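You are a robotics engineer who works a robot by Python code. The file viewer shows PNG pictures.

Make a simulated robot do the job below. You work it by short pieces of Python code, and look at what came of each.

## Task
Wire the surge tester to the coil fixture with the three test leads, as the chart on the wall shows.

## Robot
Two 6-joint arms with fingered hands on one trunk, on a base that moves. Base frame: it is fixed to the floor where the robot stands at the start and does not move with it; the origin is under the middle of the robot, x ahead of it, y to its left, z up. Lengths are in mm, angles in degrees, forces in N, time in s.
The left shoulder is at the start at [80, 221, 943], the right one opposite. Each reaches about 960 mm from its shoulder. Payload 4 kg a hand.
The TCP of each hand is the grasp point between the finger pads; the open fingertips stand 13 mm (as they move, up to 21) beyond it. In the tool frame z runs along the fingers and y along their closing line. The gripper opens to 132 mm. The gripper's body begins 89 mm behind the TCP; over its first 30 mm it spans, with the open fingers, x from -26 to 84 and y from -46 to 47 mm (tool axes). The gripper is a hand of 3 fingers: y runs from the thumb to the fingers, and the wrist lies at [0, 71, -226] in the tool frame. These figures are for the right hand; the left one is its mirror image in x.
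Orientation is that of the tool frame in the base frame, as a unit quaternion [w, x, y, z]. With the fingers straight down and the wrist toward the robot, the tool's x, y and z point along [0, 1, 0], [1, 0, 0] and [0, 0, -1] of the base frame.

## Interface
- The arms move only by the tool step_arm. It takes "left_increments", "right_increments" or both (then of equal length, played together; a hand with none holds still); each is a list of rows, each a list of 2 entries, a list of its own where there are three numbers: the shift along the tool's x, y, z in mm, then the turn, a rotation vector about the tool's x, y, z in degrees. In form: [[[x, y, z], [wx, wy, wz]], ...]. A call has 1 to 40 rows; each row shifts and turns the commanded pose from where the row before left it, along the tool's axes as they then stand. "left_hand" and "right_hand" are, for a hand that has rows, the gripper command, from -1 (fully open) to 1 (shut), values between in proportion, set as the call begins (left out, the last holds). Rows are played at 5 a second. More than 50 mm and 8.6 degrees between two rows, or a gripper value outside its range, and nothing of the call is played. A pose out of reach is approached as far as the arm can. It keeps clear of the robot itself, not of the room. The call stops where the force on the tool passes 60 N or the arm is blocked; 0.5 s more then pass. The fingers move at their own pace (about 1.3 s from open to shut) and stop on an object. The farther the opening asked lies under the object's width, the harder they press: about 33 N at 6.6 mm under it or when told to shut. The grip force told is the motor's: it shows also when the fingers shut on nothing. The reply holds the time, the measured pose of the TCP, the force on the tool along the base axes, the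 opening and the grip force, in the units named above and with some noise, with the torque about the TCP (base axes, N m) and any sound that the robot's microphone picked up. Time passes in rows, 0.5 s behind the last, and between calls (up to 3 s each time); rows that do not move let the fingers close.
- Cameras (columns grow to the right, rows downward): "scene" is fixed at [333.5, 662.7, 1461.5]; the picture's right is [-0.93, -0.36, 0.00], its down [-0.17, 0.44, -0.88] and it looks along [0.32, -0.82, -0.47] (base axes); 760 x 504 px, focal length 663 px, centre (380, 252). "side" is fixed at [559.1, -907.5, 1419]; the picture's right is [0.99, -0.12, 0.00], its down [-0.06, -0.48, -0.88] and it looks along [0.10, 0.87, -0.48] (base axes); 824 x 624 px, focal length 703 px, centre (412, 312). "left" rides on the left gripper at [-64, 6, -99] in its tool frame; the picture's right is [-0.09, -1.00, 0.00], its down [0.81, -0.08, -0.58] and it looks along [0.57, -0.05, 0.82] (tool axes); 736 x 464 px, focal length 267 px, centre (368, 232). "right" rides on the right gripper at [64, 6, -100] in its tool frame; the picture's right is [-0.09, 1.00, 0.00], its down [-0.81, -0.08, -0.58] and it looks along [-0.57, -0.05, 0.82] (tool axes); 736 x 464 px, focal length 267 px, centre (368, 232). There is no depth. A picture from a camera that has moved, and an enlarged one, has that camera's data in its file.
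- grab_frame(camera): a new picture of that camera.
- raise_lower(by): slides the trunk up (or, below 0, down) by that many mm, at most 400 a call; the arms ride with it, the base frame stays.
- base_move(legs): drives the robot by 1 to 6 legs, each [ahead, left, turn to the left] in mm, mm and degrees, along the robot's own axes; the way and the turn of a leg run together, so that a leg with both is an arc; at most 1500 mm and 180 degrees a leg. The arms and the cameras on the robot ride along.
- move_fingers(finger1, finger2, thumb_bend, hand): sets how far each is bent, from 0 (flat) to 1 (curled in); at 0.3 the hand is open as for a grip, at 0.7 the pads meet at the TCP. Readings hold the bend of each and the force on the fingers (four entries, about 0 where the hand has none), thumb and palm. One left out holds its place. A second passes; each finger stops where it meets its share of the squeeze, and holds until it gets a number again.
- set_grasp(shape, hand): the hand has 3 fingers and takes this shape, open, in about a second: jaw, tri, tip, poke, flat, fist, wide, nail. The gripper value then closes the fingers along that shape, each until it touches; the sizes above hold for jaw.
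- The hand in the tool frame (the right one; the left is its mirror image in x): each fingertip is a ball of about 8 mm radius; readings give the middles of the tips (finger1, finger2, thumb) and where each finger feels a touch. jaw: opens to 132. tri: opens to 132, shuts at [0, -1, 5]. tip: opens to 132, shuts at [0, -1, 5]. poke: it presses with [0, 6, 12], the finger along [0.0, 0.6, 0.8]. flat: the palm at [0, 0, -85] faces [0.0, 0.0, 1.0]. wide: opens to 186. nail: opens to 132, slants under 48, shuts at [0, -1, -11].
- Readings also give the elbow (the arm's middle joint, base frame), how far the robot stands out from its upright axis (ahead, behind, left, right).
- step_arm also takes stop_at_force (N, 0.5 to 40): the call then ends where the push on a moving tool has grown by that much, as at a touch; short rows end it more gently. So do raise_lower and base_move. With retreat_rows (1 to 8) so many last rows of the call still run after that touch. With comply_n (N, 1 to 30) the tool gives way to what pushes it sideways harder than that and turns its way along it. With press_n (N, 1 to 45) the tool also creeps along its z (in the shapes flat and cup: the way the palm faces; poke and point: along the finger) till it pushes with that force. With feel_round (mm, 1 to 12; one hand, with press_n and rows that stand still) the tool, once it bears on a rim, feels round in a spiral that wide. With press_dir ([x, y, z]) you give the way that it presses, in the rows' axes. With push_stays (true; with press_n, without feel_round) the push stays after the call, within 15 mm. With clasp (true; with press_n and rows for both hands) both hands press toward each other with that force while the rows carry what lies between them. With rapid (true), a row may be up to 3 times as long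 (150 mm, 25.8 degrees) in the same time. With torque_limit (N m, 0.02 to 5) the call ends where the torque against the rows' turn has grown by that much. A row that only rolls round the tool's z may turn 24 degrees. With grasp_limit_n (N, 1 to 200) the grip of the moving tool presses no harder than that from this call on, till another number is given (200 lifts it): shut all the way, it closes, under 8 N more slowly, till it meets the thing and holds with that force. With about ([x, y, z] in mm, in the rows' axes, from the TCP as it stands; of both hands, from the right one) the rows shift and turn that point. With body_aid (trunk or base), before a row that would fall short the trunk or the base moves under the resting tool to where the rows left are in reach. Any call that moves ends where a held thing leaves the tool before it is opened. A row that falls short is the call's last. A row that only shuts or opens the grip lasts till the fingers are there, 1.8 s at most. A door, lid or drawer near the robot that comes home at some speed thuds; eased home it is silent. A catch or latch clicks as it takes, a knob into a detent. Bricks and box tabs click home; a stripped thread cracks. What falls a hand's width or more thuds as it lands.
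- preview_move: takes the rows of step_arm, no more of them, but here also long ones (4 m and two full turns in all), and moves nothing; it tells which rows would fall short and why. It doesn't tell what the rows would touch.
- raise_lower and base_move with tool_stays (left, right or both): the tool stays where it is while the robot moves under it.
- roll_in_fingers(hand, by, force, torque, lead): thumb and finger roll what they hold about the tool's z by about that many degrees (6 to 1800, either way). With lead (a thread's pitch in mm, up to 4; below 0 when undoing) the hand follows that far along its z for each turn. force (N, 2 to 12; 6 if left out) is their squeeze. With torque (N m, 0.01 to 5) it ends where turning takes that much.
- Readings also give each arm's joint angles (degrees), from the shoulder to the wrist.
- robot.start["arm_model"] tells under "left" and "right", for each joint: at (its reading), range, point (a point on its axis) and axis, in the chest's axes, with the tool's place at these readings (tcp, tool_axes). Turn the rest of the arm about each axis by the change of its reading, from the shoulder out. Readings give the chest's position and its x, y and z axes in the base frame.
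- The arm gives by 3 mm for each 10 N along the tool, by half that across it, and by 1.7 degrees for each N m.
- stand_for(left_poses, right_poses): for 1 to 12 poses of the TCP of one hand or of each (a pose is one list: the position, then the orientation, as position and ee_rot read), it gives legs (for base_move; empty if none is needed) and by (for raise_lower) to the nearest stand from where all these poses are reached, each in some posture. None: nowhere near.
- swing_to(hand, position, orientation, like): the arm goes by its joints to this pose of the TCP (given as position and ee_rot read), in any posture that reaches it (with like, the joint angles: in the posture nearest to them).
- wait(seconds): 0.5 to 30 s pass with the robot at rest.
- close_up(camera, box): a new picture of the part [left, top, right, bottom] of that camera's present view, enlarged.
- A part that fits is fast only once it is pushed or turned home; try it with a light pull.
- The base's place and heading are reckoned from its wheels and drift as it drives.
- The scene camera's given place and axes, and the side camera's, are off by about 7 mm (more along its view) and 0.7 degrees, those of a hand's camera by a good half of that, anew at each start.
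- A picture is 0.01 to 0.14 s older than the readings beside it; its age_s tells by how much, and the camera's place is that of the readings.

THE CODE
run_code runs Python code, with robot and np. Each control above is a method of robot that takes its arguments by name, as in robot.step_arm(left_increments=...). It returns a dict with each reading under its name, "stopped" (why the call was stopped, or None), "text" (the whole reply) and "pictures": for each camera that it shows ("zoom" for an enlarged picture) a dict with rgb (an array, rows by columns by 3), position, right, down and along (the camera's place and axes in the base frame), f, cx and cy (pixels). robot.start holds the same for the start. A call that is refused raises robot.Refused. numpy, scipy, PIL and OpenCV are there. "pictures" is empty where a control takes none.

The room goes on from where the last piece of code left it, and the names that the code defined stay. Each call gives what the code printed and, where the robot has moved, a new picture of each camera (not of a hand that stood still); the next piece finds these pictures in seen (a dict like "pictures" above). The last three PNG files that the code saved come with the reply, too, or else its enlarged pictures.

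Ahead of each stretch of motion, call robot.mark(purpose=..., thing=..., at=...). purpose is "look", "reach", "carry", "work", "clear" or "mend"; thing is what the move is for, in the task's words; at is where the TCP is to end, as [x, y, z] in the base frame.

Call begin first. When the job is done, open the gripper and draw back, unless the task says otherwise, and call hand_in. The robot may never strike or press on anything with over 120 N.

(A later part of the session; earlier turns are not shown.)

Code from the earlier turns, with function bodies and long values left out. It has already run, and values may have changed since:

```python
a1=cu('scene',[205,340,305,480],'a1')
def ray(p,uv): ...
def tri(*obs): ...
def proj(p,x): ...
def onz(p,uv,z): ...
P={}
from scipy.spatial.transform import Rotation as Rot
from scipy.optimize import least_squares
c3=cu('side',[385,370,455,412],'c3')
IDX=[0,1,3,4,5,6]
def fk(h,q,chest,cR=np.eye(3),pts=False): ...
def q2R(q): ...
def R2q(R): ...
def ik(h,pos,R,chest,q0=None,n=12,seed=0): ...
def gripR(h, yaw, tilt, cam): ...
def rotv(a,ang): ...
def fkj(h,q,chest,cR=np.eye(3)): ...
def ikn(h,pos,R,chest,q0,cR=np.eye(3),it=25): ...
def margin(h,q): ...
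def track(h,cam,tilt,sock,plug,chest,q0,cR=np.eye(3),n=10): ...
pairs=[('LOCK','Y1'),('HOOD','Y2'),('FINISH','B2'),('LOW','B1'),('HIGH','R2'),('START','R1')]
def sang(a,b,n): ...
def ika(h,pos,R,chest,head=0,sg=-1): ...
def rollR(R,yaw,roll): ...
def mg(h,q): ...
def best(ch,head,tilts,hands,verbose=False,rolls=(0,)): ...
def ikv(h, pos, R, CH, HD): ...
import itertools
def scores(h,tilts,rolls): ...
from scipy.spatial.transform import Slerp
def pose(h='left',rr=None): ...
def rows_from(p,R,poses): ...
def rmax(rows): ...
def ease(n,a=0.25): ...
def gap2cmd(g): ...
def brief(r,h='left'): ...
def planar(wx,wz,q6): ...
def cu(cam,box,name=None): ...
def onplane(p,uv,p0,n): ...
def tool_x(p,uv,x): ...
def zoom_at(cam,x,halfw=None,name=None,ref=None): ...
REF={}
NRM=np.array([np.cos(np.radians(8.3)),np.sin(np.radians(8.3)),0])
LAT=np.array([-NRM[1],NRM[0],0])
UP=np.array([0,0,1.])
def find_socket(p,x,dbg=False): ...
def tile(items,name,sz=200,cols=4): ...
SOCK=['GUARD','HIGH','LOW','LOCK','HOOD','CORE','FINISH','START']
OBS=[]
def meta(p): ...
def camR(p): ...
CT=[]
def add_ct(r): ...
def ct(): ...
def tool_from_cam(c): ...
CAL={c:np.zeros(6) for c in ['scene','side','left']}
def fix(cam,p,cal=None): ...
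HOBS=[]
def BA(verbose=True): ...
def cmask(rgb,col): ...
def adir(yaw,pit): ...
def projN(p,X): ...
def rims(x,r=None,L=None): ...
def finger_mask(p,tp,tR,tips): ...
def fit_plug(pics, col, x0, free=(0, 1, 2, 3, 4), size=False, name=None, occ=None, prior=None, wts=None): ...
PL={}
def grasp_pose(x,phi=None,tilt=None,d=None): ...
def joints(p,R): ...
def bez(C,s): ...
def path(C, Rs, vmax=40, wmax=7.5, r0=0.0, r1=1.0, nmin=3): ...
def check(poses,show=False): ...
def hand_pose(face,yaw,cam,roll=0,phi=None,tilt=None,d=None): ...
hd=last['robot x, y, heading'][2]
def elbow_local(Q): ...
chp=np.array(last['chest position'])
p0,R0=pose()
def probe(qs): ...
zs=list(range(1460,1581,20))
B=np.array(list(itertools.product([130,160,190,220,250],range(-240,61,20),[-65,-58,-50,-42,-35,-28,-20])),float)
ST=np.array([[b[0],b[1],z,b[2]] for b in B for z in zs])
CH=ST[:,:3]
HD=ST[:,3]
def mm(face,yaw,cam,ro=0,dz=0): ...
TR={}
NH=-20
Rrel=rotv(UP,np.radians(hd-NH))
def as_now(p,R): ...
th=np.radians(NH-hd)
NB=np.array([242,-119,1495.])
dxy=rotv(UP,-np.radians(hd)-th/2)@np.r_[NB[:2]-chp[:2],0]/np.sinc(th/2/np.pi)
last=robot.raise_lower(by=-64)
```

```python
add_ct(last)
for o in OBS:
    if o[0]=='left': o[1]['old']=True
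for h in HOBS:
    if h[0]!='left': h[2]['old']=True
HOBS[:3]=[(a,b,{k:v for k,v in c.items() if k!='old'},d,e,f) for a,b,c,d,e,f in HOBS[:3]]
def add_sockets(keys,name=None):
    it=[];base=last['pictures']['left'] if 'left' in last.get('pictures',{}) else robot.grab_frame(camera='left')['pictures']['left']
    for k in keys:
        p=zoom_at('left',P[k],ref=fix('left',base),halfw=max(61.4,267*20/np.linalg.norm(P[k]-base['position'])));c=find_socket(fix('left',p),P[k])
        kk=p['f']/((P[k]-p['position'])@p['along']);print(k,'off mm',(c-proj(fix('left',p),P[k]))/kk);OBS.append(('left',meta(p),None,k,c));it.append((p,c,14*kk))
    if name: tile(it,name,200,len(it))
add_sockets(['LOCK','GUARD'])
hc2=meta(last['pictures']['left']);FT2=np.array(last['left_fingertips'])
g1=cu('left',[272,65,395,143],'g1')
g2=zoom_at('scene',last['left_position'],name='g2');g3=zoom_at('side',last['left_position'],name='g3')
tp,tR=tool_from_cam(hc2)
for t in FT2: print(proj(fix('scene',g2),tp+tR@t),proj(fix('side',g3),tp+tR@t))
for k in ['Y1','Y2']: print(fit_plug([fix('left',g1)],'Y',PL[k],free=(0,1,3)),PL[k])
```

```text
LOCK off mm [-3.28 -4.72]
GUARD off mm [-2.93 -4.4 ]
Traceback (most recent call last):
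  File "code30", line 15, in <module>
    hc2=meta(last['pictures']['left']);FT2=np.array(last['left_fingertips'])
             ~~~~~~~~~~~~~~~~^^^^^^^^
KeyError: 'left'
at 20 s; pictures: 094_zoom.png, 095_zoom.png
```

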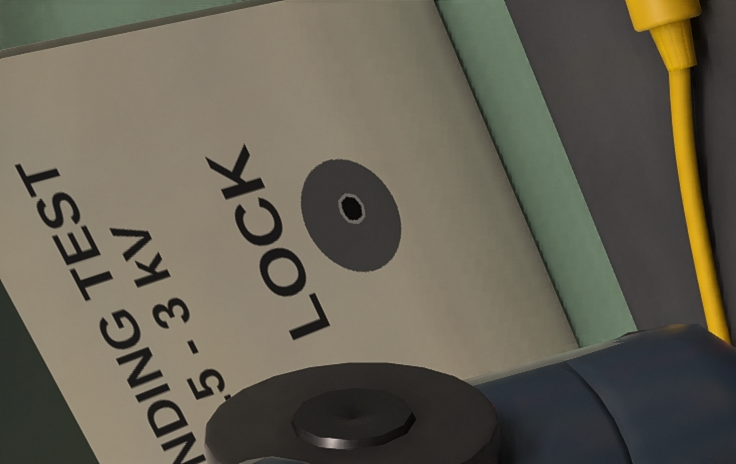

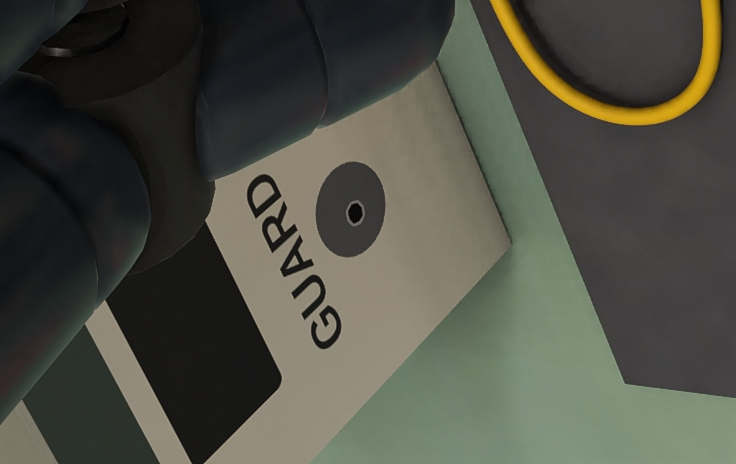

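```python
def handpic():
    return robot.grab_frame(camera='left')['pictures']['left']
def add_ct(r):
    c=handpic();p_,R_=pose('left',r);CT.append((R_.T@(c['position']-p_),R_.T@camR(c)));return c
hc2=meta(add_ct(last));FT2=np.array(last['left_fingertips']);print([c[0] for c in CT])
g1=cu('left',[272,65,395,143],'g1')
g2=zoom_at('scene',last['left_position'],name='g2');g3=zoom_at('side',last['left_position'],name='g3')
tp,tR=tool_from_cam(hc2)
for t in FT2: print(proj(fix('scene',g2),tp+tR@t),proj(fix('side',g3),tp+tR@t))
for k in ['Y1','Y2']: print(fit_plug([fix('left',g1)],'Y',PL[k],free=(0,1,3)),PL[k])
```

```text
[array([-63.63,   5.3 , -98.2 ]), array([ -63.64,    4.82, -100.04]), array([-64.76,   6.97, -97.6 ]), array([-64.54,   6.79, -98.66])]
[337.55 174.4 ] [450.69 339.55]
[264.96 224.8 ] [481.34 294.86]
[434.19 341.75] [325.44 379.97]
(array([706.76, -63.72, 806.65, -86.92,  -0.63]), 0.06771920361590716, [109]) [704.43 -58.98 806.65 -86.76  -0.63]
(array([665.91, -61.5 , 806.69, -87.18,  -0.39]), 0.06769357414817745, [74]) [663.7  -61.16 806.69 -86.99  -0.39]
at 20 s; pictures: g1.png, g2.png, g3.png
```

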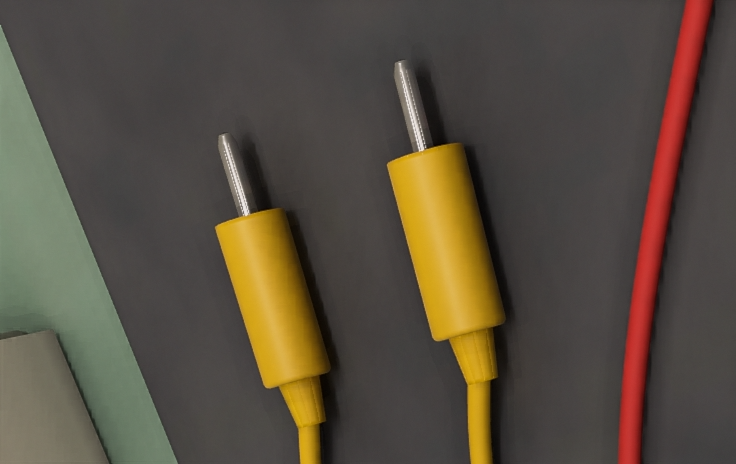

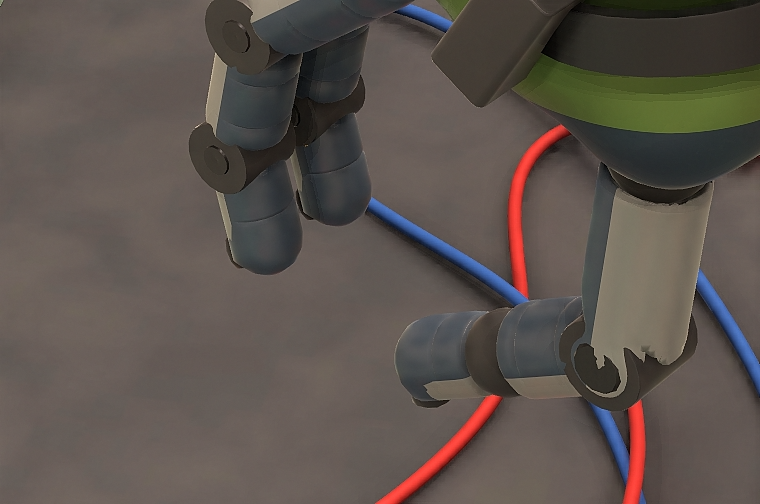

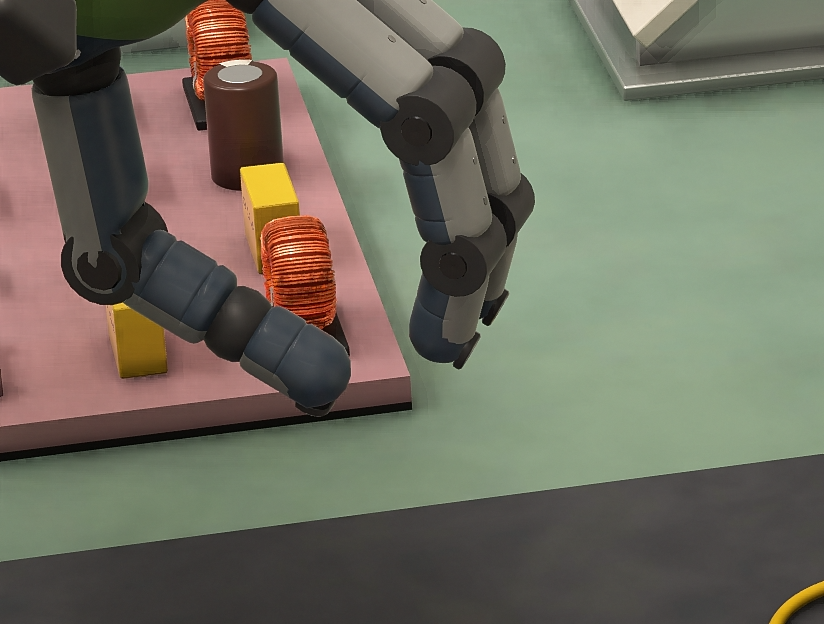

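```python
for t,uv in zip(FT2,[(335.5,190.5),(265.5,237.5),(436.5,355)]): HOBS.append(('scene',meta(g2),hc2,t,np.array(uv),0.8))
for t,uv in zip(FT2[[0,2]],[(443.5,329.5),(313,369)]): HOBS.append(('side',meta(g3),hc2,t,np.array(uv),0.8))
for k,ob in [('Y1tip',[('scene',a1,(641.5,133)),('side',c3,(640,418)),('left',g1,(225,137))]),('Y2tip',[('scene',a1,(730.5,151)),('side',c3,(320,455)),('left',g1,(402,65))])]:
    for cam,p,uv in ob: OBS.append((cam,meta(p),None,k,np.array(uv,float)))
ODO=np.zeros(3)
def odo(p,o):
    if not p.get('old'): return p
    Rz=rotv(UP,np.radians(o[2]));c=np.array([230,-150,0.]);q=dict(p)
    q.update(position=c+Rz@(p['position']-c)+[o[0],o[1],0],right=Rz@p['right'],down=Rz@p['down'],along=Rz@p['along']);return q
def BA(verbose=True):
    names=sorted({o[3] for o in OBS});cams=['scene','side','left']
    shots=sorted({tuple(o[1]['position']) for o in OBS if o[0]=='left'}|{tuple(h[2]['position']) for h in HOBS if h[0]!='left'});si={s:i for i,s in enumerate(shots)};n0=21+3*len(names)
    def un(x): return {c:x[6*i:6*i+6] for i,c in enumerate(cams)},x[18:21],{n:x[21+3*i:24+3*i] for i,n in enumerate(names)},x[n0:].reshape(-1,3)
    t_,Rc_=ct();RO=[camR(o[1]) for o in OBS];RH=[(camR(h[1]),camR(h[2])) for h in HOBS]
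    def res(x,parts=False):
        cal,od,X,dn=un(x);a=[];b=[];dR={c:Rot.from_rotvec(np.radians(cal[c][3:])).as_matrix() for c in cams};Rz=rotv(UP,np.radians(od[2]));c0=np.array([230,-150,0.])
        def place(p,R,hand):
            o=p['position']
            if hand and tuple(o) in si: o=o+dn[si[tuple(o)]]
            if p.get('old'): return c0+Rz@(o-c0)+[od[0],od[1],0],Rz@R
            return o,R
        def err(cam,p,o,R,w,uv):
            v=(R@dR[cam]).T@(w-o-R@cal[cam][:3]);return v[:2]-(uv-[p['cx'],p['cy']])*v[2]/p['f']
        for (cam,p,_,n,uv),R in zip(OBS,RO): a.append(err(cam,p,*place(p,R,cam=='left'),X[n],uv))
        for (cam,p,h,t,uv,s),(R1,R2) in zip(HOBS,RH):
            o,R=place(h,R2,True);tR=R@Rc_.T;w=o+tR@(t-t_);b.append(err(cam,p,*place(p,R1,cam=='left'),w,uv))
        if parts: return np.array(a),np.array(b)
        pr=[cal['scene']/[10,10,16,.9,.9,.9],cal['side']/[10,10,16,.9,.9,.9],cal['left']/[3,3,5,.45,.45,.45]]
        zs=np.array([X[n][2] for n in names if n in SOCK]);zt=np.array([X[n][2] for n in names if n.endswith('tip')])
        return np.r_[np.ravel(a)/0.25,np.ravel(np.array(b)/np.array([h[5] for h in HOBS])[:,None]),np.ravel(pr),od/[4,4,.7],dn.ravel()/0.4,(zs-zs.mean())/0.2,(zt-zt.mean())/0.5]
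    x0=np.r_[np.ravel([CAL[c] for c in cams]),ODO,np.ravel([P[n] for n in names]),np.zeros(3*len(shots))]
    s=least_squares(res,x0,loss='soft_l1',f_scale=2,max_nfev=25);cal,od,X,dn=un(s.x);CAL.update(cal);P.update(X);ODO[:]=od
    a,b=res(s.x,True);sd=np.sqrt(np.diag(np.linalg.inv(s.jac.T@s.jac)))
    print(CAL,ODO);print('rms',np.sqrt((a**2).mean()),'max',np.abs(a).max(),OBS[np.abs(a).max(1).argmax()][::3],'shots',np.abs(dn).max());print('hand',b.ravel())
    if verbose:
        for i,n in enumerate(names): print(n,X[n],sd[21+3*i:24+3*i])
BA()
for k in PL:
    x0=PL[k].copy();x0[:3]+=P['Y1tip']-np.array([705.2,-72,807]);PL[k],e,n=fit_plug([fix(c,REF[k[0],c]) for c in ['scene','side']],k[0],x0);print(k,PL[k],e)
gp,gR=hand_pose(PL['Y1'][:3],PL['Y1'][3],-1);p0,R0=pose();pre=gp+[0,0,35]
poses=path([p0,(p0+pre)/2+[0,0,15],pre+[0,0,50],pre],[R0,gR],r1=0.95);check(poses)
rows=rows_from(p0,R0,poses);print(rmax(rows));print(robot.preview_move(left_increments=rows)['text'])
```

```text
{'scene': array([ 6.75, -5.21,  5.56, -0.07, -0.27,  0.73]), 'side': array([-0.15, -2.28, -1.85, -0.01,  0.47,  0.28]), 'left': array([ 0.1 , -3.76,  3.28, -0.05, -0.14,  0.01])} [ 1.8  -4.73  0.04]
rms 0.057882273271860366 max 0.2540009308893332 ('side', 'B2tip') shots 0.07943497039201036
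hand [ 0.03 -0.23  0.09  1.12 -0.22 -0.26  0.63 -0.47 -0.39 -0.09  0.29  0.03 -0.31 -0.03  0.56  0.76  0.64 -0.61 -0.02  0.28 -0.08  0.34 -0.56  0.16  0.76  0.44]
B1tip [493.86 -72.43 807.26] [0.77 0.79 1.25]
B2tip [ 464.67 -100.12  807.34] [0.93 0.94 1.26]
CORE [ 794.65 -226.72  840.66] [1.84 1.82 1.15]
FINISH [ 802.59 -282.52  840.67] [2.03 2.06 1.15]
GUARD [743.65 152.23 840.62] [1.48 1.44 1.14]
HIGH [751.65  96.34 840.61] [1.4  1.27 1.14]
HOOD [ 786.72 -170.85  840.65] [1.67 1.58 1.14]
LOCK [767.42 -15.3  840.63] [1.38 1.15 1.14]
LOW [759.52  40.54 840.63] [1.37 1.17 1.14]
R1tip [ 583.63 -353.75  806.87] [1.79 2.07 1.26]
START [ 810.57 -338.32  840.64] [2.23 2.34 1.16]
Y1tip [706.66 -76.72 807.31] [1.14 1.   1.26]
Y2tip [665.97 -78.87 807.17] [0.96 0.88 1.25]
B2 [ 473.69 -110.06  807.74  134.92    0.08] 0.3987186925046037
B1 [502.79 -81.97 807.09 134.97  -0.31] 0.1714489375978566
R1 [ 584.65 -340.48  807.51  -95.23    0.68] 0.07500270786854456
R2 [ 544.21 -336.74  807.55  -95.38    1.  ] 0.10403536978654256
Y1 [706.09 -63.65 807.03 -86.81  -0.5 ] 0.12732339759732644
Y2 [665.47 -65.79 807.07 -87.06  -0.39] 0.15219648608606898
n 27 margin 7 max step [0. 2. 2. 3. 4. 8.] end [   0.  -18.  106.  -10.  -48. -158.] min|q6| 48
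(np.float64(11.427858453306854), np.float64(7.192212735458926))
every row is in reach
left fingertips at the last pose, as now bent (base frame): [[685.0, -30.0, 844.0], [684.0, -54.0, 846.0], [726.0, -44.0, 846.0]]
at 20 s; pictures: scene, side
```

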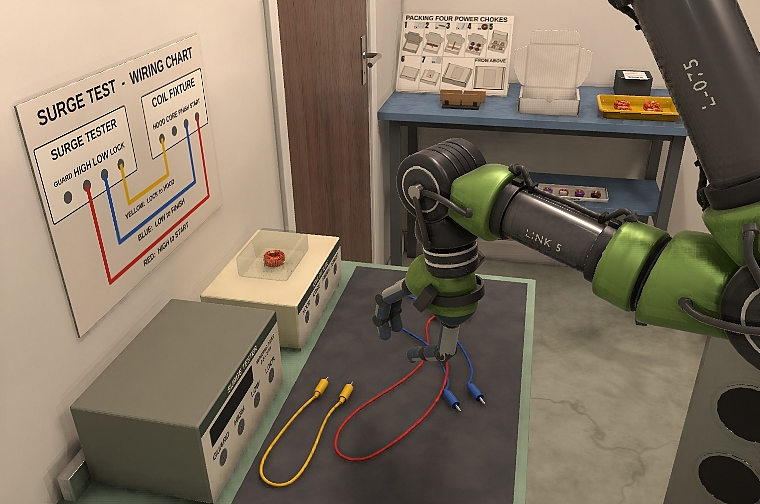

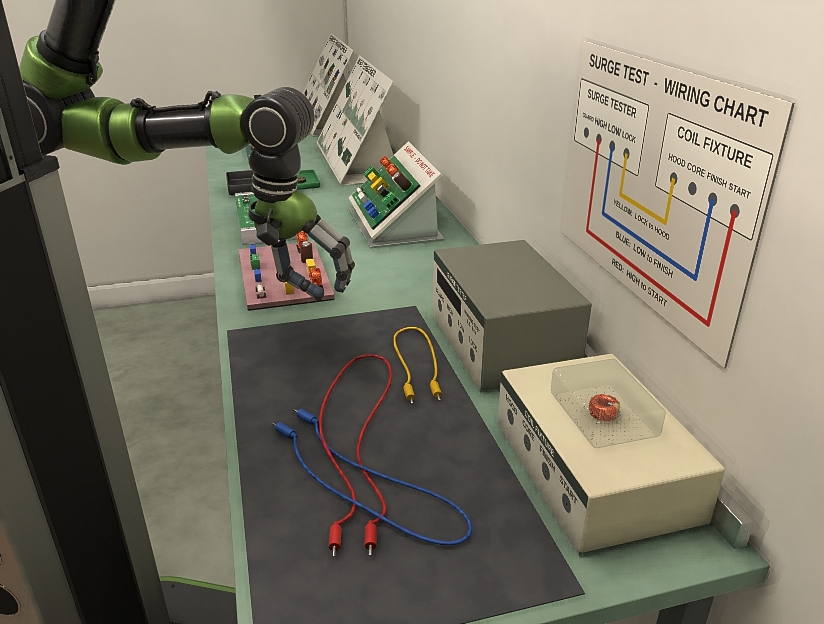

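```python
def panel():
    global NRM,LAT,PYAW
    d=(P['GUARD']-P['LOCK'])+(P['HOOD']-P['START']);LAT=np.r_[d[:2],0]/np.linalg.norm(d[:2]);NRM=np.array([LAT[1],-LAT[0],0]);PYAW=np.degrees(np.arctan2(NRM[1],NRM[0]))
panel();print(PYAW)
def hand_spheres(half=19.):
    o=[];sh=half-21
    for x,thb in [(-12.1,0),(12.3,0),(0,1)]:
        sg=-1 if thb else 1
        c=[((x,sg*(half+(.9 if thb else -.9)),4.5),9 if thb else 8),((x,sg*((32 if thb else 35)+.75*sh),-13.5),9.5),((x,sg*((48 if thb else 45)+.35*sh),-45),11.5),((x,sg*33,-88),11.5)]
        for (a,ra),(b,rb) in zip(c[:-1],c[1:]):
            for s in np.linspace(0,1,5): o.append(np.r_[np.array(a)+(np.array(b)-a)*s,ra+(rb-ra)*s])
    o+=[[0,y,-117,29] for y in(-18,0,18)]+[[0,20,-150,45],[-66,6,-106,22],[-40,6,-115,20],[0,71,-226,65]]
    return np.array(o,float)
PLUGGED={}
def clear(poses,half=19.,skip=()):
    Sp=hand_spheres(half);best={}
    for i,(p,R) in enumerate(poses):
        W=p+Sp[:,:3]@R.T
        D={'mat':W[:,2]-800.7}
        for nm,a,b,top in [('tester','LOCK','GUARD',87),('fixture','START','HOOD',47.5),('hood','START','HOOD',92)]:
            v=W-P[a];L=np.c_[v@NRM,v@LAT,v[:,2]];w=(P[b]-P[a])@LAT
            lo,hi=([0,-40,-45],[220,w+40,top]) if nm!='hood' else ([30,15,40],[150,w-15,top])
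            q=np.maximum(np.array(lo)-L,L-np.array(hi));D[nm]=np.linalg.norm(np.maximum(q,0),axis=1)+np.minimum(q.max(1),0)
        for k in PLUGGED:
            if k in skip: continue
            v=W-P[k];t=np.clip(v@NRM,-34,0);D[k]=np.linalg.norm(v-np.outer(t,NRM),axis=1)-6.5
        for k,d in D.items():
            m=(d-Sp[:,3]).min()
            if k not in best or m<best[k][0]: best[k]=(round(float(m),1),i)
    print('clearance',best)
clear(poses+[(gp,gR)],21)
robot.mark(purpose='reach',thing='yellow test lead',at=gp.tolist())
last=robot.step_arm(left_increments=rows,left_hand=gap2cmd(22.5));brief(last);print(pre)
add_ct(last)
```

```text
8.08981396638706
clearance {'mat': (-0.2, 27), 'tester': (6.2, 26), 'fixture': (82.2, 27), 'hood': (142.7, 26)}
t 27.1 stopped None
  position [703.1, -44.0, 848.8]
  ee_rot [-0.026, -0.689, 0.724, -0.021]
  contact_force [0.7, 0.4, -0.2]
  wrist_torque [-0.03, 0.01, -0.01]
  finger_gap 21.6
  grip_force 0.2
  finger forces [0.0, 0.0, 0.0, 0.1, 0.0, 0.1]
  fingertips [[-12.7, 19.1, 5.2], [12.6, 18.9, 4.5], [-0.5, -20.5, 3.3]]
  joint angles [-0.3, -18.7, 0.0, 106.5, -10.6, -48.8, -157.3]
  chest [244.6, -118.6, 1494.3] [241.3, -118.3, -19.8]
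  > left joints allow a turn about the tool's z of: [0.0, -110.0]
[705.19 -42.57 849.01]
at 27 s; pictures: scene, left, side
```

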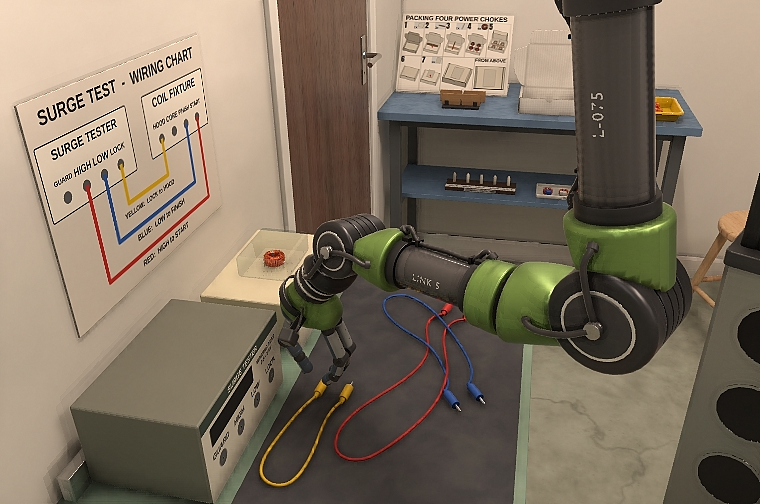

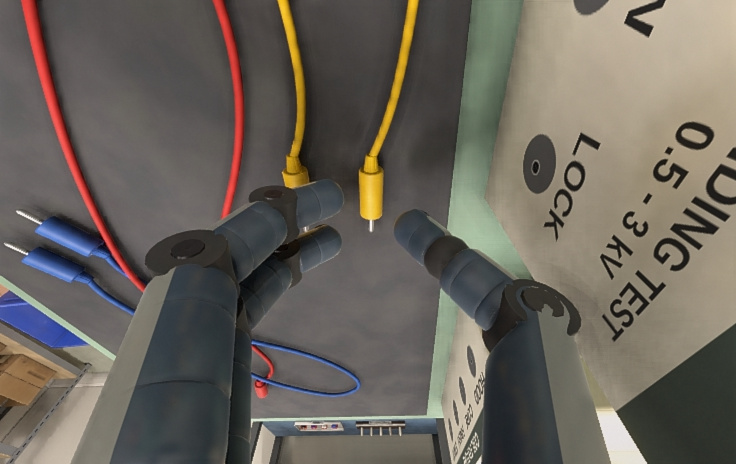

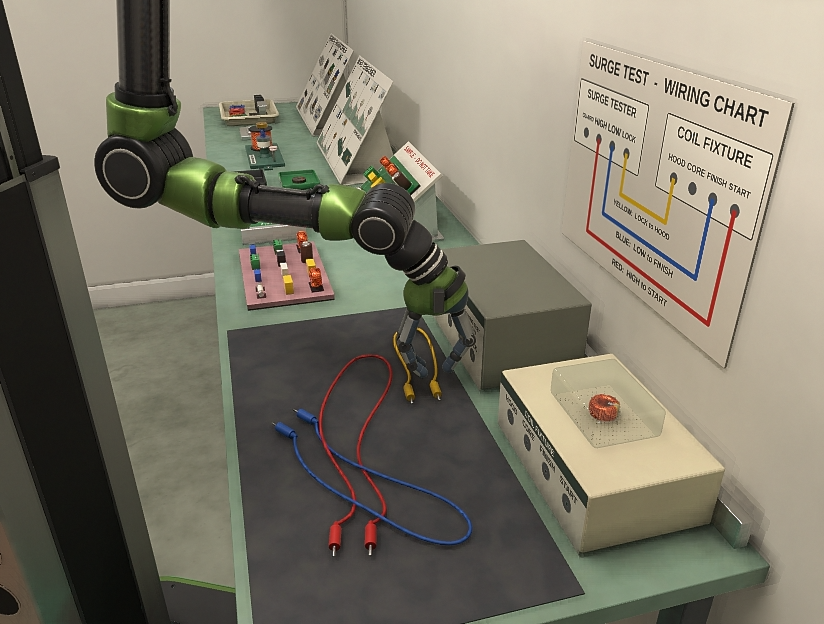

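```python
add_sockets(['LOCK'])
hc3=meta(handpic());FT3=np.array(last['left_fingertips']);tp,tR=tool_from_cam(hc3);print(tp,ct()[0],[c[0] for c in CT])
g1=cu('left',[290,150,450,266],'g1')
g2=zoom_at('scene',np.array(last['left_position'])-[0,0,15],name='g2');g3=zoom_at('side',np.array(last['left_position'])-[0,0,15],name='g3')
for t in FT3: print(proj(fix('left',g1),tp+tR@t),proj(fix('scene',g2),tp+tR@t),proj(fix('side',g3),tp+tR@t))
print(proj(fix('left',g1),P['Y1tip']))
print(fit_plug([fix('left',g1)],'Y',PL['Y1'],free=(0,1,3)),PL['Y1'])
```

```text
LOCK off mm [0.72 0.29]
[704.12 -44.07 848.81] [-64.19   5.74 -98.6 ] [array([-63.63,   5.3 , -98.2 ]), array([ -63.64,    4.82, -100.04]), array([-64.76,   6.97, -97.6 ]), array([-64.54,   6.79, -98.66]), array([-64.36,   4.83, -98.48])]
[186.31 182.43] [419.06 295.59] [302.44 264.81]
[187.64 379.33] [465.53 227.72] [312.47 312.69]
[544.55 318.68] [300.71 219.05] [465.73 275.74]
[370.17 321.79]
(array([706.55, -63.84, 807.03, -86.71,  -0.5 ]), 0.07638886262674091, [109]) [706.09 -63.65 807.03 -86.81  -0.5 ]
at 27 s; pictures: g1.png, g2.png, g3.png
```

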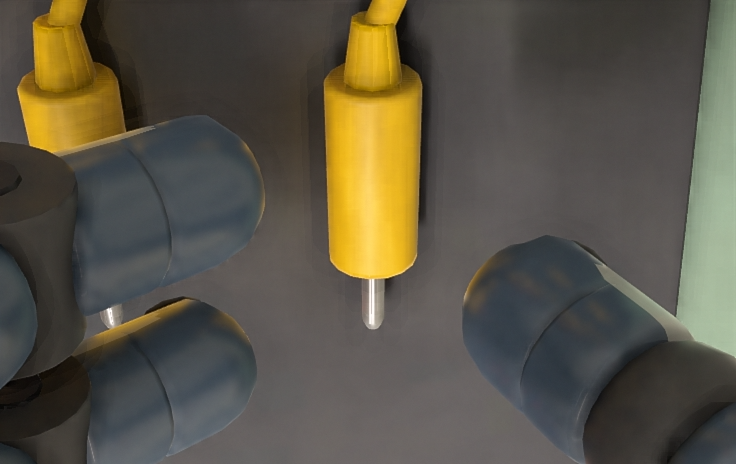

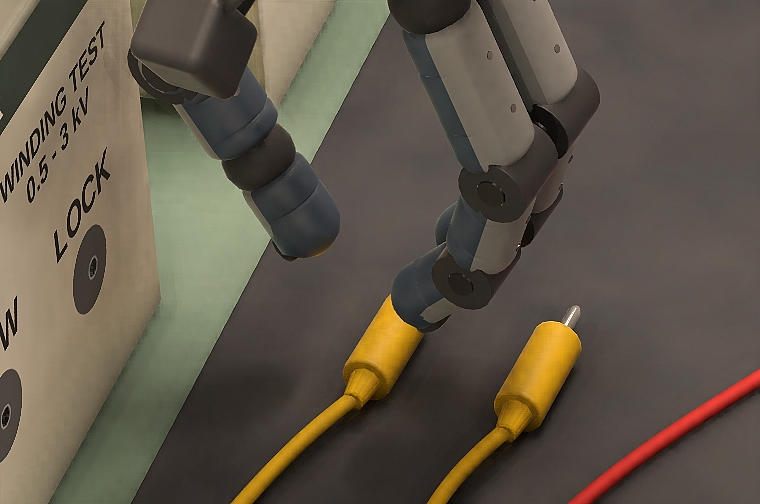

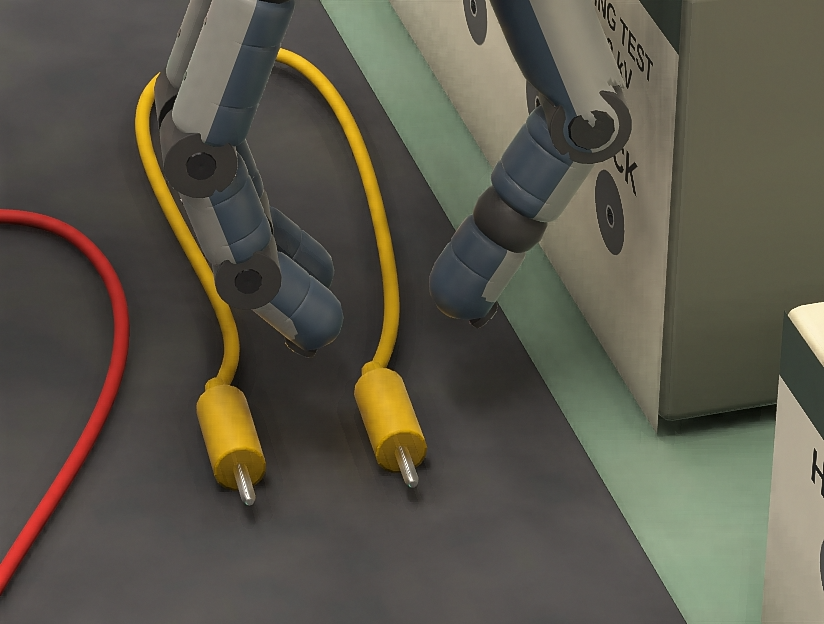

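```python
FT3=np.array([[-11.8,18.8,4.7],[11.8,18.8,4.7],[0,-20.2,4.2]])
for t,uv in zip(FT3,[(179,201),(182,373),(553,327)]): HOBS.append(('left',meta(g1),hc3,t,np.array(uv),0.5))
for t,uv in zip(FT3[[0,2]],[(424,297),(304.5,222.5)]): HOBS.append(('scene',meta(g2),hc3,t,np.array(uv),0.6))
for t,uv in zip(FT3[[1,2]],[(311.5,317.5),(465,285)]): HOBS.append(('side',meta(g3),hc3,t,np.array(uv),0.6))
OBS.append(('left',meta(g1),None,'Y1tip',np.array([373.,325])))
BA()
x,e,n=fit_plug([fix(c,REF['Y',c]) for c in ['scene','side']]+[fix('left',g1)],'Y',PL['Y1']);print(x,e,n);PL['Y1']=x
def now():
    c=handpic();tp,tR=tool_from_cam(c);p,R=pose()
    return (tp+p)/2,Rot.from_matrix([tR,R]).mean().as_matrix()
gp,gR=hand_pose(x[:3],x[3],-1);p0,R0=now();print(p0,gp,np.degrees(Rot.from_matrix(gR@R0.T).as_rotvec()))
```

```text
{'scene': array([ 7.88, -5.02,  9.35, -0.06, -0.37,  0.69]), 'side': array([ 1.21, -2.8 ,  2.51, -0.01,  0.4 ,  0.21]), 'left': array([-0.01, -4.18,  3.76, -0.14, -0.15, -0.09])} [ 2.37 -3.6   0.03]
rms 0.06004743538696786 max 0.23453968709742412 ('side', 'B2tip') shots 0.2511884705465515
hand [-0.16 -0.09 -0.12  1.31 -0.25 -0.02  0.67 -0.49 -0.46 -0.09  0.32  0.19 -0.32 -0.11  0.52  0.69  0.65 -0.62 -0.11  0.31 -0.02  0.51 -0.52  0.14  0.7   0.44  1.06 -0.69
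  0.83  0.21 -1.24 -0.78 -0.76 -0.71 -0.07  0.15  0.13 -0.31 -0.02 -0.14]
B1tip [494.75 -72.38 808.26] [0.56 0.69 0.59]
B2tip [ 465.75 -100.    808.33] [0.66 0.78 0.61]
CORE [ 794.48 -225.39  841.63] [0.86 0.92 0.53]
FINISH [ 802.5  -280.94  841.64] [1.02 1.03 0.53]
GUARD [743.   151.78 841.58] [0.85 0.71 0.52]
HIGH [751.07  96.15 841.57] [0.72 0.63 0.52]
HOOD [ 786.48 -169.78  841.62] [0.72 0.8  0.53]
LOCK [766.91 -14.97 841.58] [0.55 0.55 0.51]
LOW [759.01  40.62 841.6 ] [0.61 0.58 0.52]
R1tip [ 584.62 -352.23  807.89] [1.21 1.   0.59]
START [ 810.54 -336.49  841.62] [1.19 1.17 0.54]
Y1tip [706.65 -76.24 808.37] [0.43 0.45 0.53]
Y2tip [666.1  -78.45 808.22] [0.42 0.42 0.54]
[706.19 -63.13 807.91 -86.8   -0.56] 0.19405182917096186 [109, 103, 109]
[703.61 -44.04 848.81] [705.28 -42.05 814.88] [-0.14 -0.25  0.08]
at 27 s; pictures: none, as the robot has not moved
```

```python
def descend(gp,gR,over=1.5,F=2.5):
    p0,R0=now();H=p0[2]-gp[2];hs=[H-(H-9)*s for s in (.25,.62,1)]+[5.5,3,1.5,0.5,-0.5,-over];sl=Slerp([0,1],Rot.from_matrix([R0,gR]));ps=[]
    for h in hs:
        s=min(1,(H-h)/(H-14));ps.append((np.r_[p0[:2]+(gp[:2]-p0[:2])*s,gp[2]+h],sl(s).as_matrix()))
    return robot.step_arm(left_increments=rows_from(p0,R0,ps),stop_at_force=F)
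robot.mark(purpose='reach',thing='yellow test lead',at=gp.tolist())
last=descend(gp,gR);brief(last);add_ct(last);print(now()[0],gp)
g1=cu('left',[270,150,470,276],'g1');g2=zoom_at('scene',gp,name='g2');g3=zoom_at('side',gp,name='g3')
```

```text
t 29.9 stopped stopped in row 9 (left hand): the force on the tool changed by as much as was asked; the commanded pose now lies on the row's line, as far along as the tool got
  position [706.1, -40.3, 816.7]
  ee_rot [-0.023, -0.689, 0.724, -0.026]
  contact_force [-0.9, -1.2, 1.0]
  wrist_torque [-0.02, -0.01, 0.0]
  finger_gap 22.1
  grip_force 0.0
  finger forces [1.5, 0.0, 0.0, 0.1, 0.0, 0.0]
  fingertips [[-12.7, 19.1, 5.2], [12.6, 18.9, 4.5], [-0.5, -20.5, 3.3]]
  joint angles [0.8, -17.8, 0.0, 100.2, -10.7, -42.8, -157.1]
  chest [244.6, -118.7, 1494.3] [241.3, -118.3, -19.8]
  > left joints allow a turn about the tool's z of: [0.0, -120.0]
  > stopped in row 9 (left hand): the force on the tool changed by as much as was asked; the commanded pose now lies on the row's line, as far along as the tool got
[706.73 -40.55 817.01] [705.28 -42.05 814.88]
at 30 s; pictures: scene, left, side, g1.png, g2.png, g3.png
```

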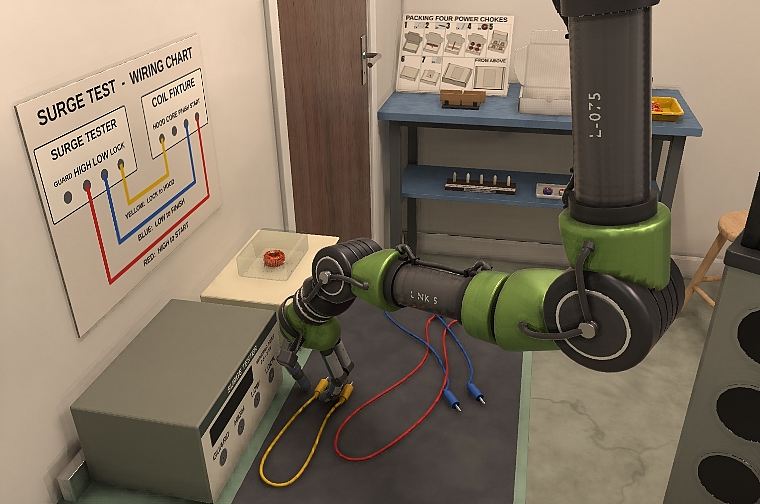

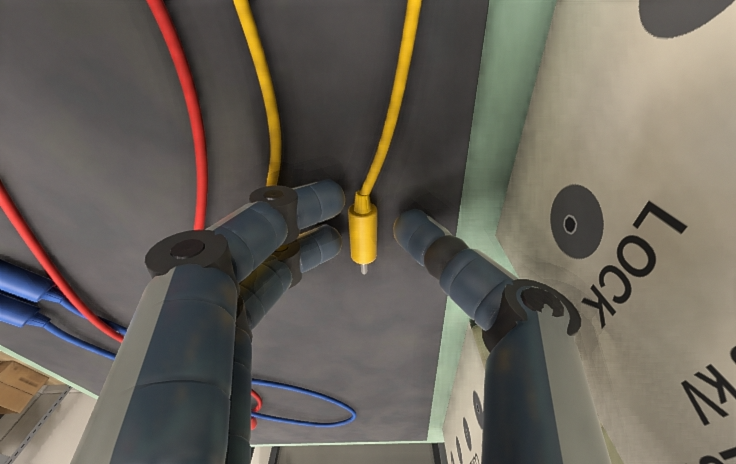

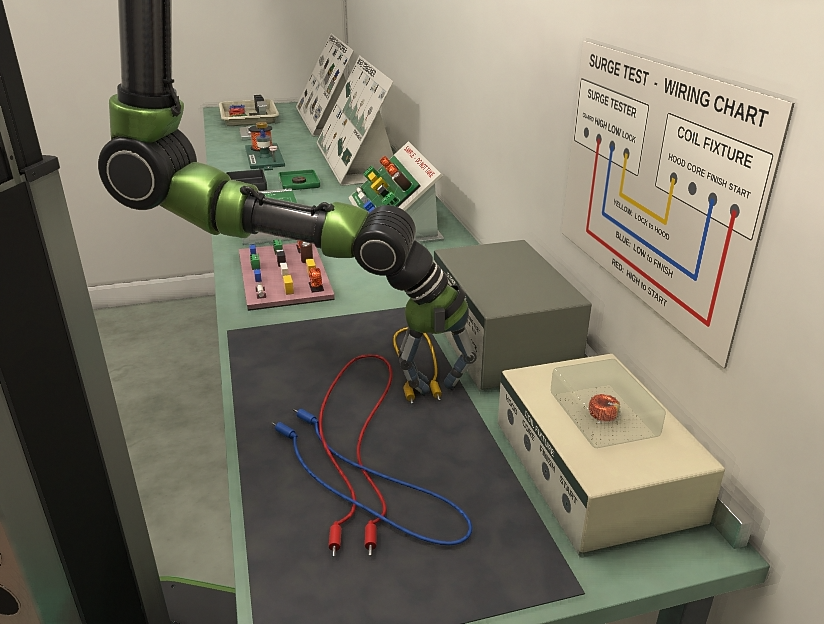

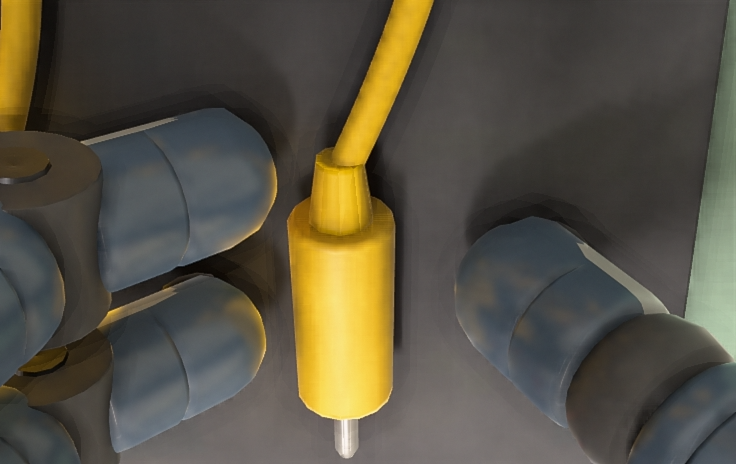

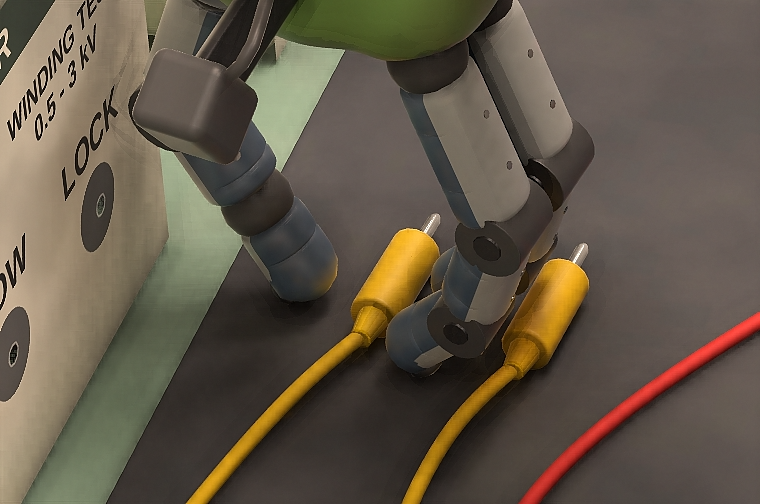

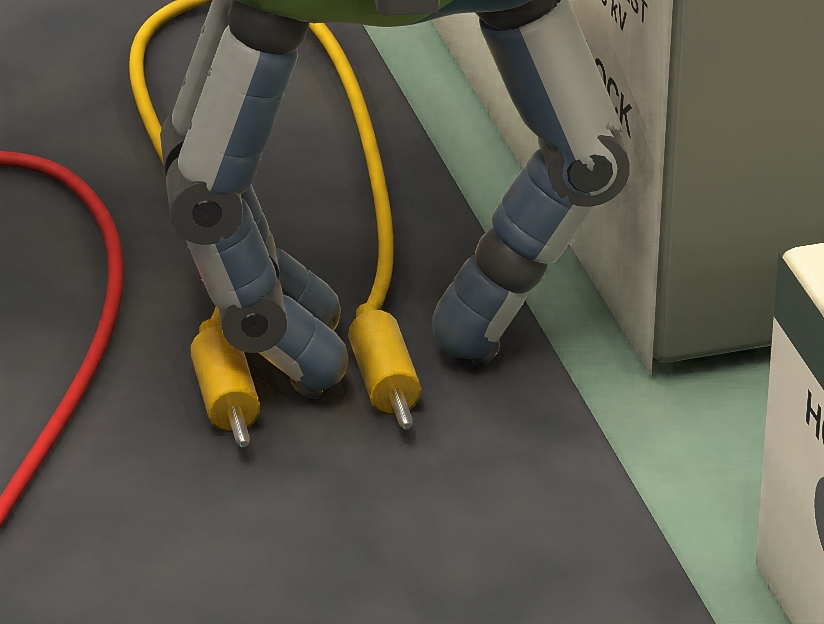

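```python
def in_tool(x,tp,tR):
    f=tR.T@(x[:3]-tp);a=tR.T@adir(x[3],x[4]);return f,a
tp,tR=tool_from_cam(handpic())
x,e,n=fit_plug([fix('left',g1),fix('scene',g2),fix('side',g3)],'Y',PL['Y1'],occ=(tp,tR,last['left_fingertips']));print(x,e,n,in_tool(x,tp,tR))
gp,gR=hand_pose(x[:3],x[3],-1);p0,R0=now();d=np.r_[(gp-p0)[:2]*0.8,-0.5];print(d)
robot.mark(purpose='reach',thing='yellow test lead',at=(p0+d).tolist())
last=robot.step_arm(left_increments=[[(R0.T@d).tolist(),[0,0,0]]]+[[[0,0,0],[0,0,0]]]*4,left_hand=1);brief(last);add_ct(last);print(now()[0])
g1=cu('left',[270,150,470,276],'g1');g2=zoom_at('scene',gp,name='g2');g3=zoom_at('side',gp,name='g3')
tp,tR=tool_from_cam(handpic())
x,e,n=fit_plug([fix('left',g1),fix('scene',g2),fix('side',g3)],'Y',x,occ=(tp,tR,last['left_fingertips']));print(x,e,n,in_tool(x,tp,tR))
```

```text
[706.19 -63.47 807.89 -86.82  -0.5 ] 0.2576558771284967 [108, 68, 101] (array([21.97,  0.12, 11.05]), array([ 0.99, -0.1 ,  0.08]))
[-1.15 -1.48 -0.5 ]
t 31.4 stopped None
  position [705.6, -41.3, 818.7]
  ee_rot [-0.023, -0.689, 0.724, -0.026]
  contact_force [0.8, 0.8, 7.3]
  wrist_torque [0.04, 0.01, 0.06]
  finger_gap 4.9
  grip_force 20.5
  finger forces [13.1, 11.6, 0.0, 0.0, 25.0, 0.1]
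  fingertips [[-12.3, 7.3, 4.3], [11.4, 9.7, 5.5], [-0.6, -4.6, 1.4]]
  joint angles [0.5, -17.8, 0.0, 100.7, -11.1, -43.3, -156.7]
  chest [243.8, -119.8, 1493.3] [241.3, -118.3, -19.8]
  > left joints allow a turn about the tool's z of: [0.0, -120.0]
[705.77 -41.62 819.64]
[704.58 -64.75 808.91 -88.83   3.63] 0.0940805981438253 [19, 7, 55] (array([21.95,  0.36, 13.27]), array([ 1.  , -0.07,  0.01]))
at 31 s; pictures: scene, left, side, g1.png, g2.png, g3.png
```

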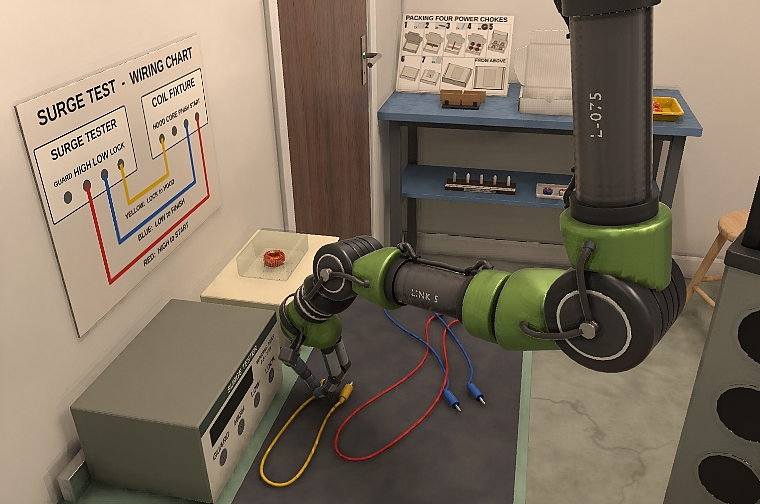

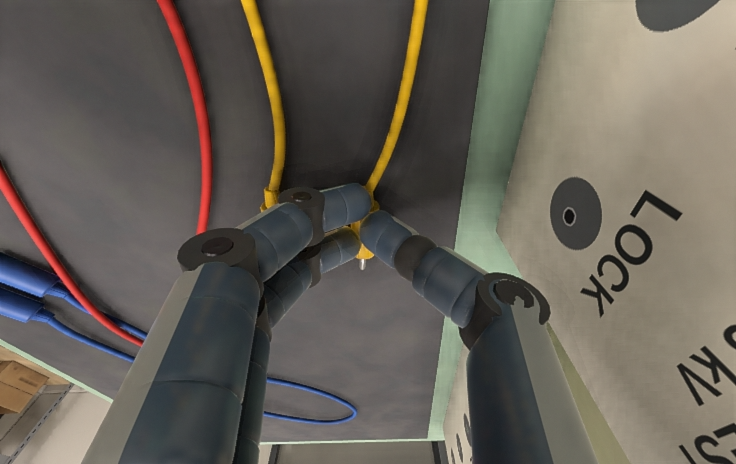

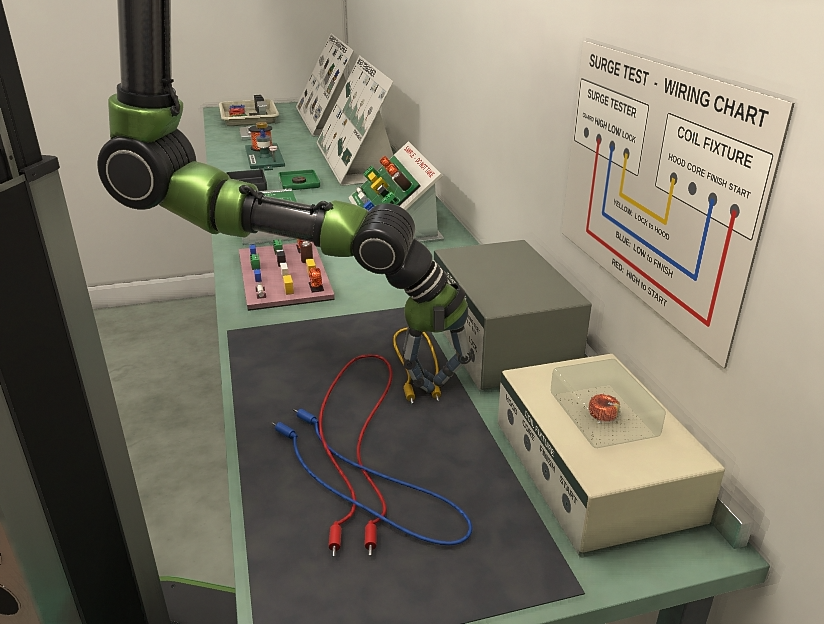

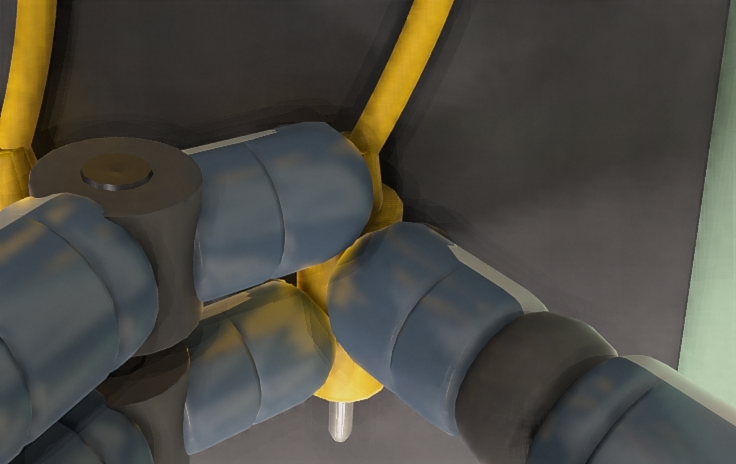

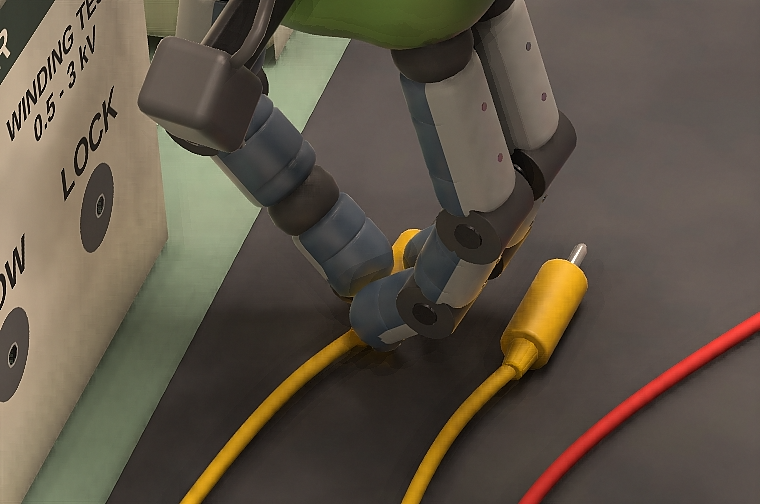

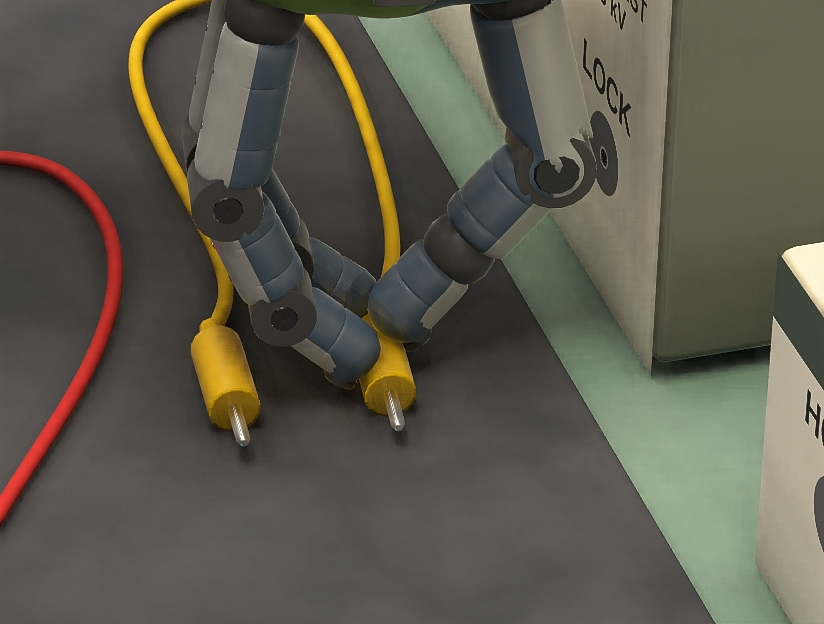

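```python
p0,R0=now();tgt=np.array([668,-42,858.])
ps=[(p0,R0),(p0+[0,0,1],R0)]+path([p0+[0,0,1],p0+[0,0,40],tgt],[R0,R0],vmax=18)
robot.mark(purpose='mend',thing='yellow test lead',at=tgt.tolist())
last=robot.step_arm(left_increments=rows_from(p0,R0,ps),left_hand=gap2cmd(22.5));brief(last);add_ct(last)
last=robot.set_grasp(shape='nail',hand='left');brief(last)
```

```text
t 34.3 stopped None
  position [667.6, -43.2, 854.8]
  ee_rot [-0.025, -0.689, 0.724, -0.026]
  contact_force [-0.7, -0.1, 0.2]
  wrist_torque [0.0, 0.01, 0.01]
  finger_gap 21.9
  grip_force 0.0
  finger forces [0.0, 0.0, 0.1, 0.0, 0.1, 0.1]
  fingertips [[-11.8, 18.8, 5.1], [11.5, 19.2, 4.9], [0.2, -20.5, 3.7]]
  joint angles [-3.0, -24.1, 0.0, 111.1, -13.2, -48.2, -153.3]
  chest [244.3, -119.7, 1493.1] [241.2, -118.3, -19.8]
  > left joints allow a turn about the tool's z of: [10.0, -100.0]
t 35.2 stopped None
  position [667.9, -43.1, 854.7]
  ee_rot [-0.025, -0.689, 0.724, -0.026]
  contact_force [1.0, 0.5, -0.3]
  wrist_torque [0.0, -0.01, 0.0]
  finger_gap 131.4
  grip_force 0.2
  finger forces [0.1, 0.1, 0.0, 0.0, 0.0, 0.0]
  fingertips [[-11.4, 71.5, 5.7], [12.5, 73.4, 6.1], [0.0, -73.7, 4.7]]
  joint angles [-2.9, -24.1, 0.0, 111.1, -13.1, -48.2, -153.4]
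  chest [243.8, -119.9, 1494.6] [241.3, -118.3, -19.8]
at 35 s; pictures: scene, left, side
```

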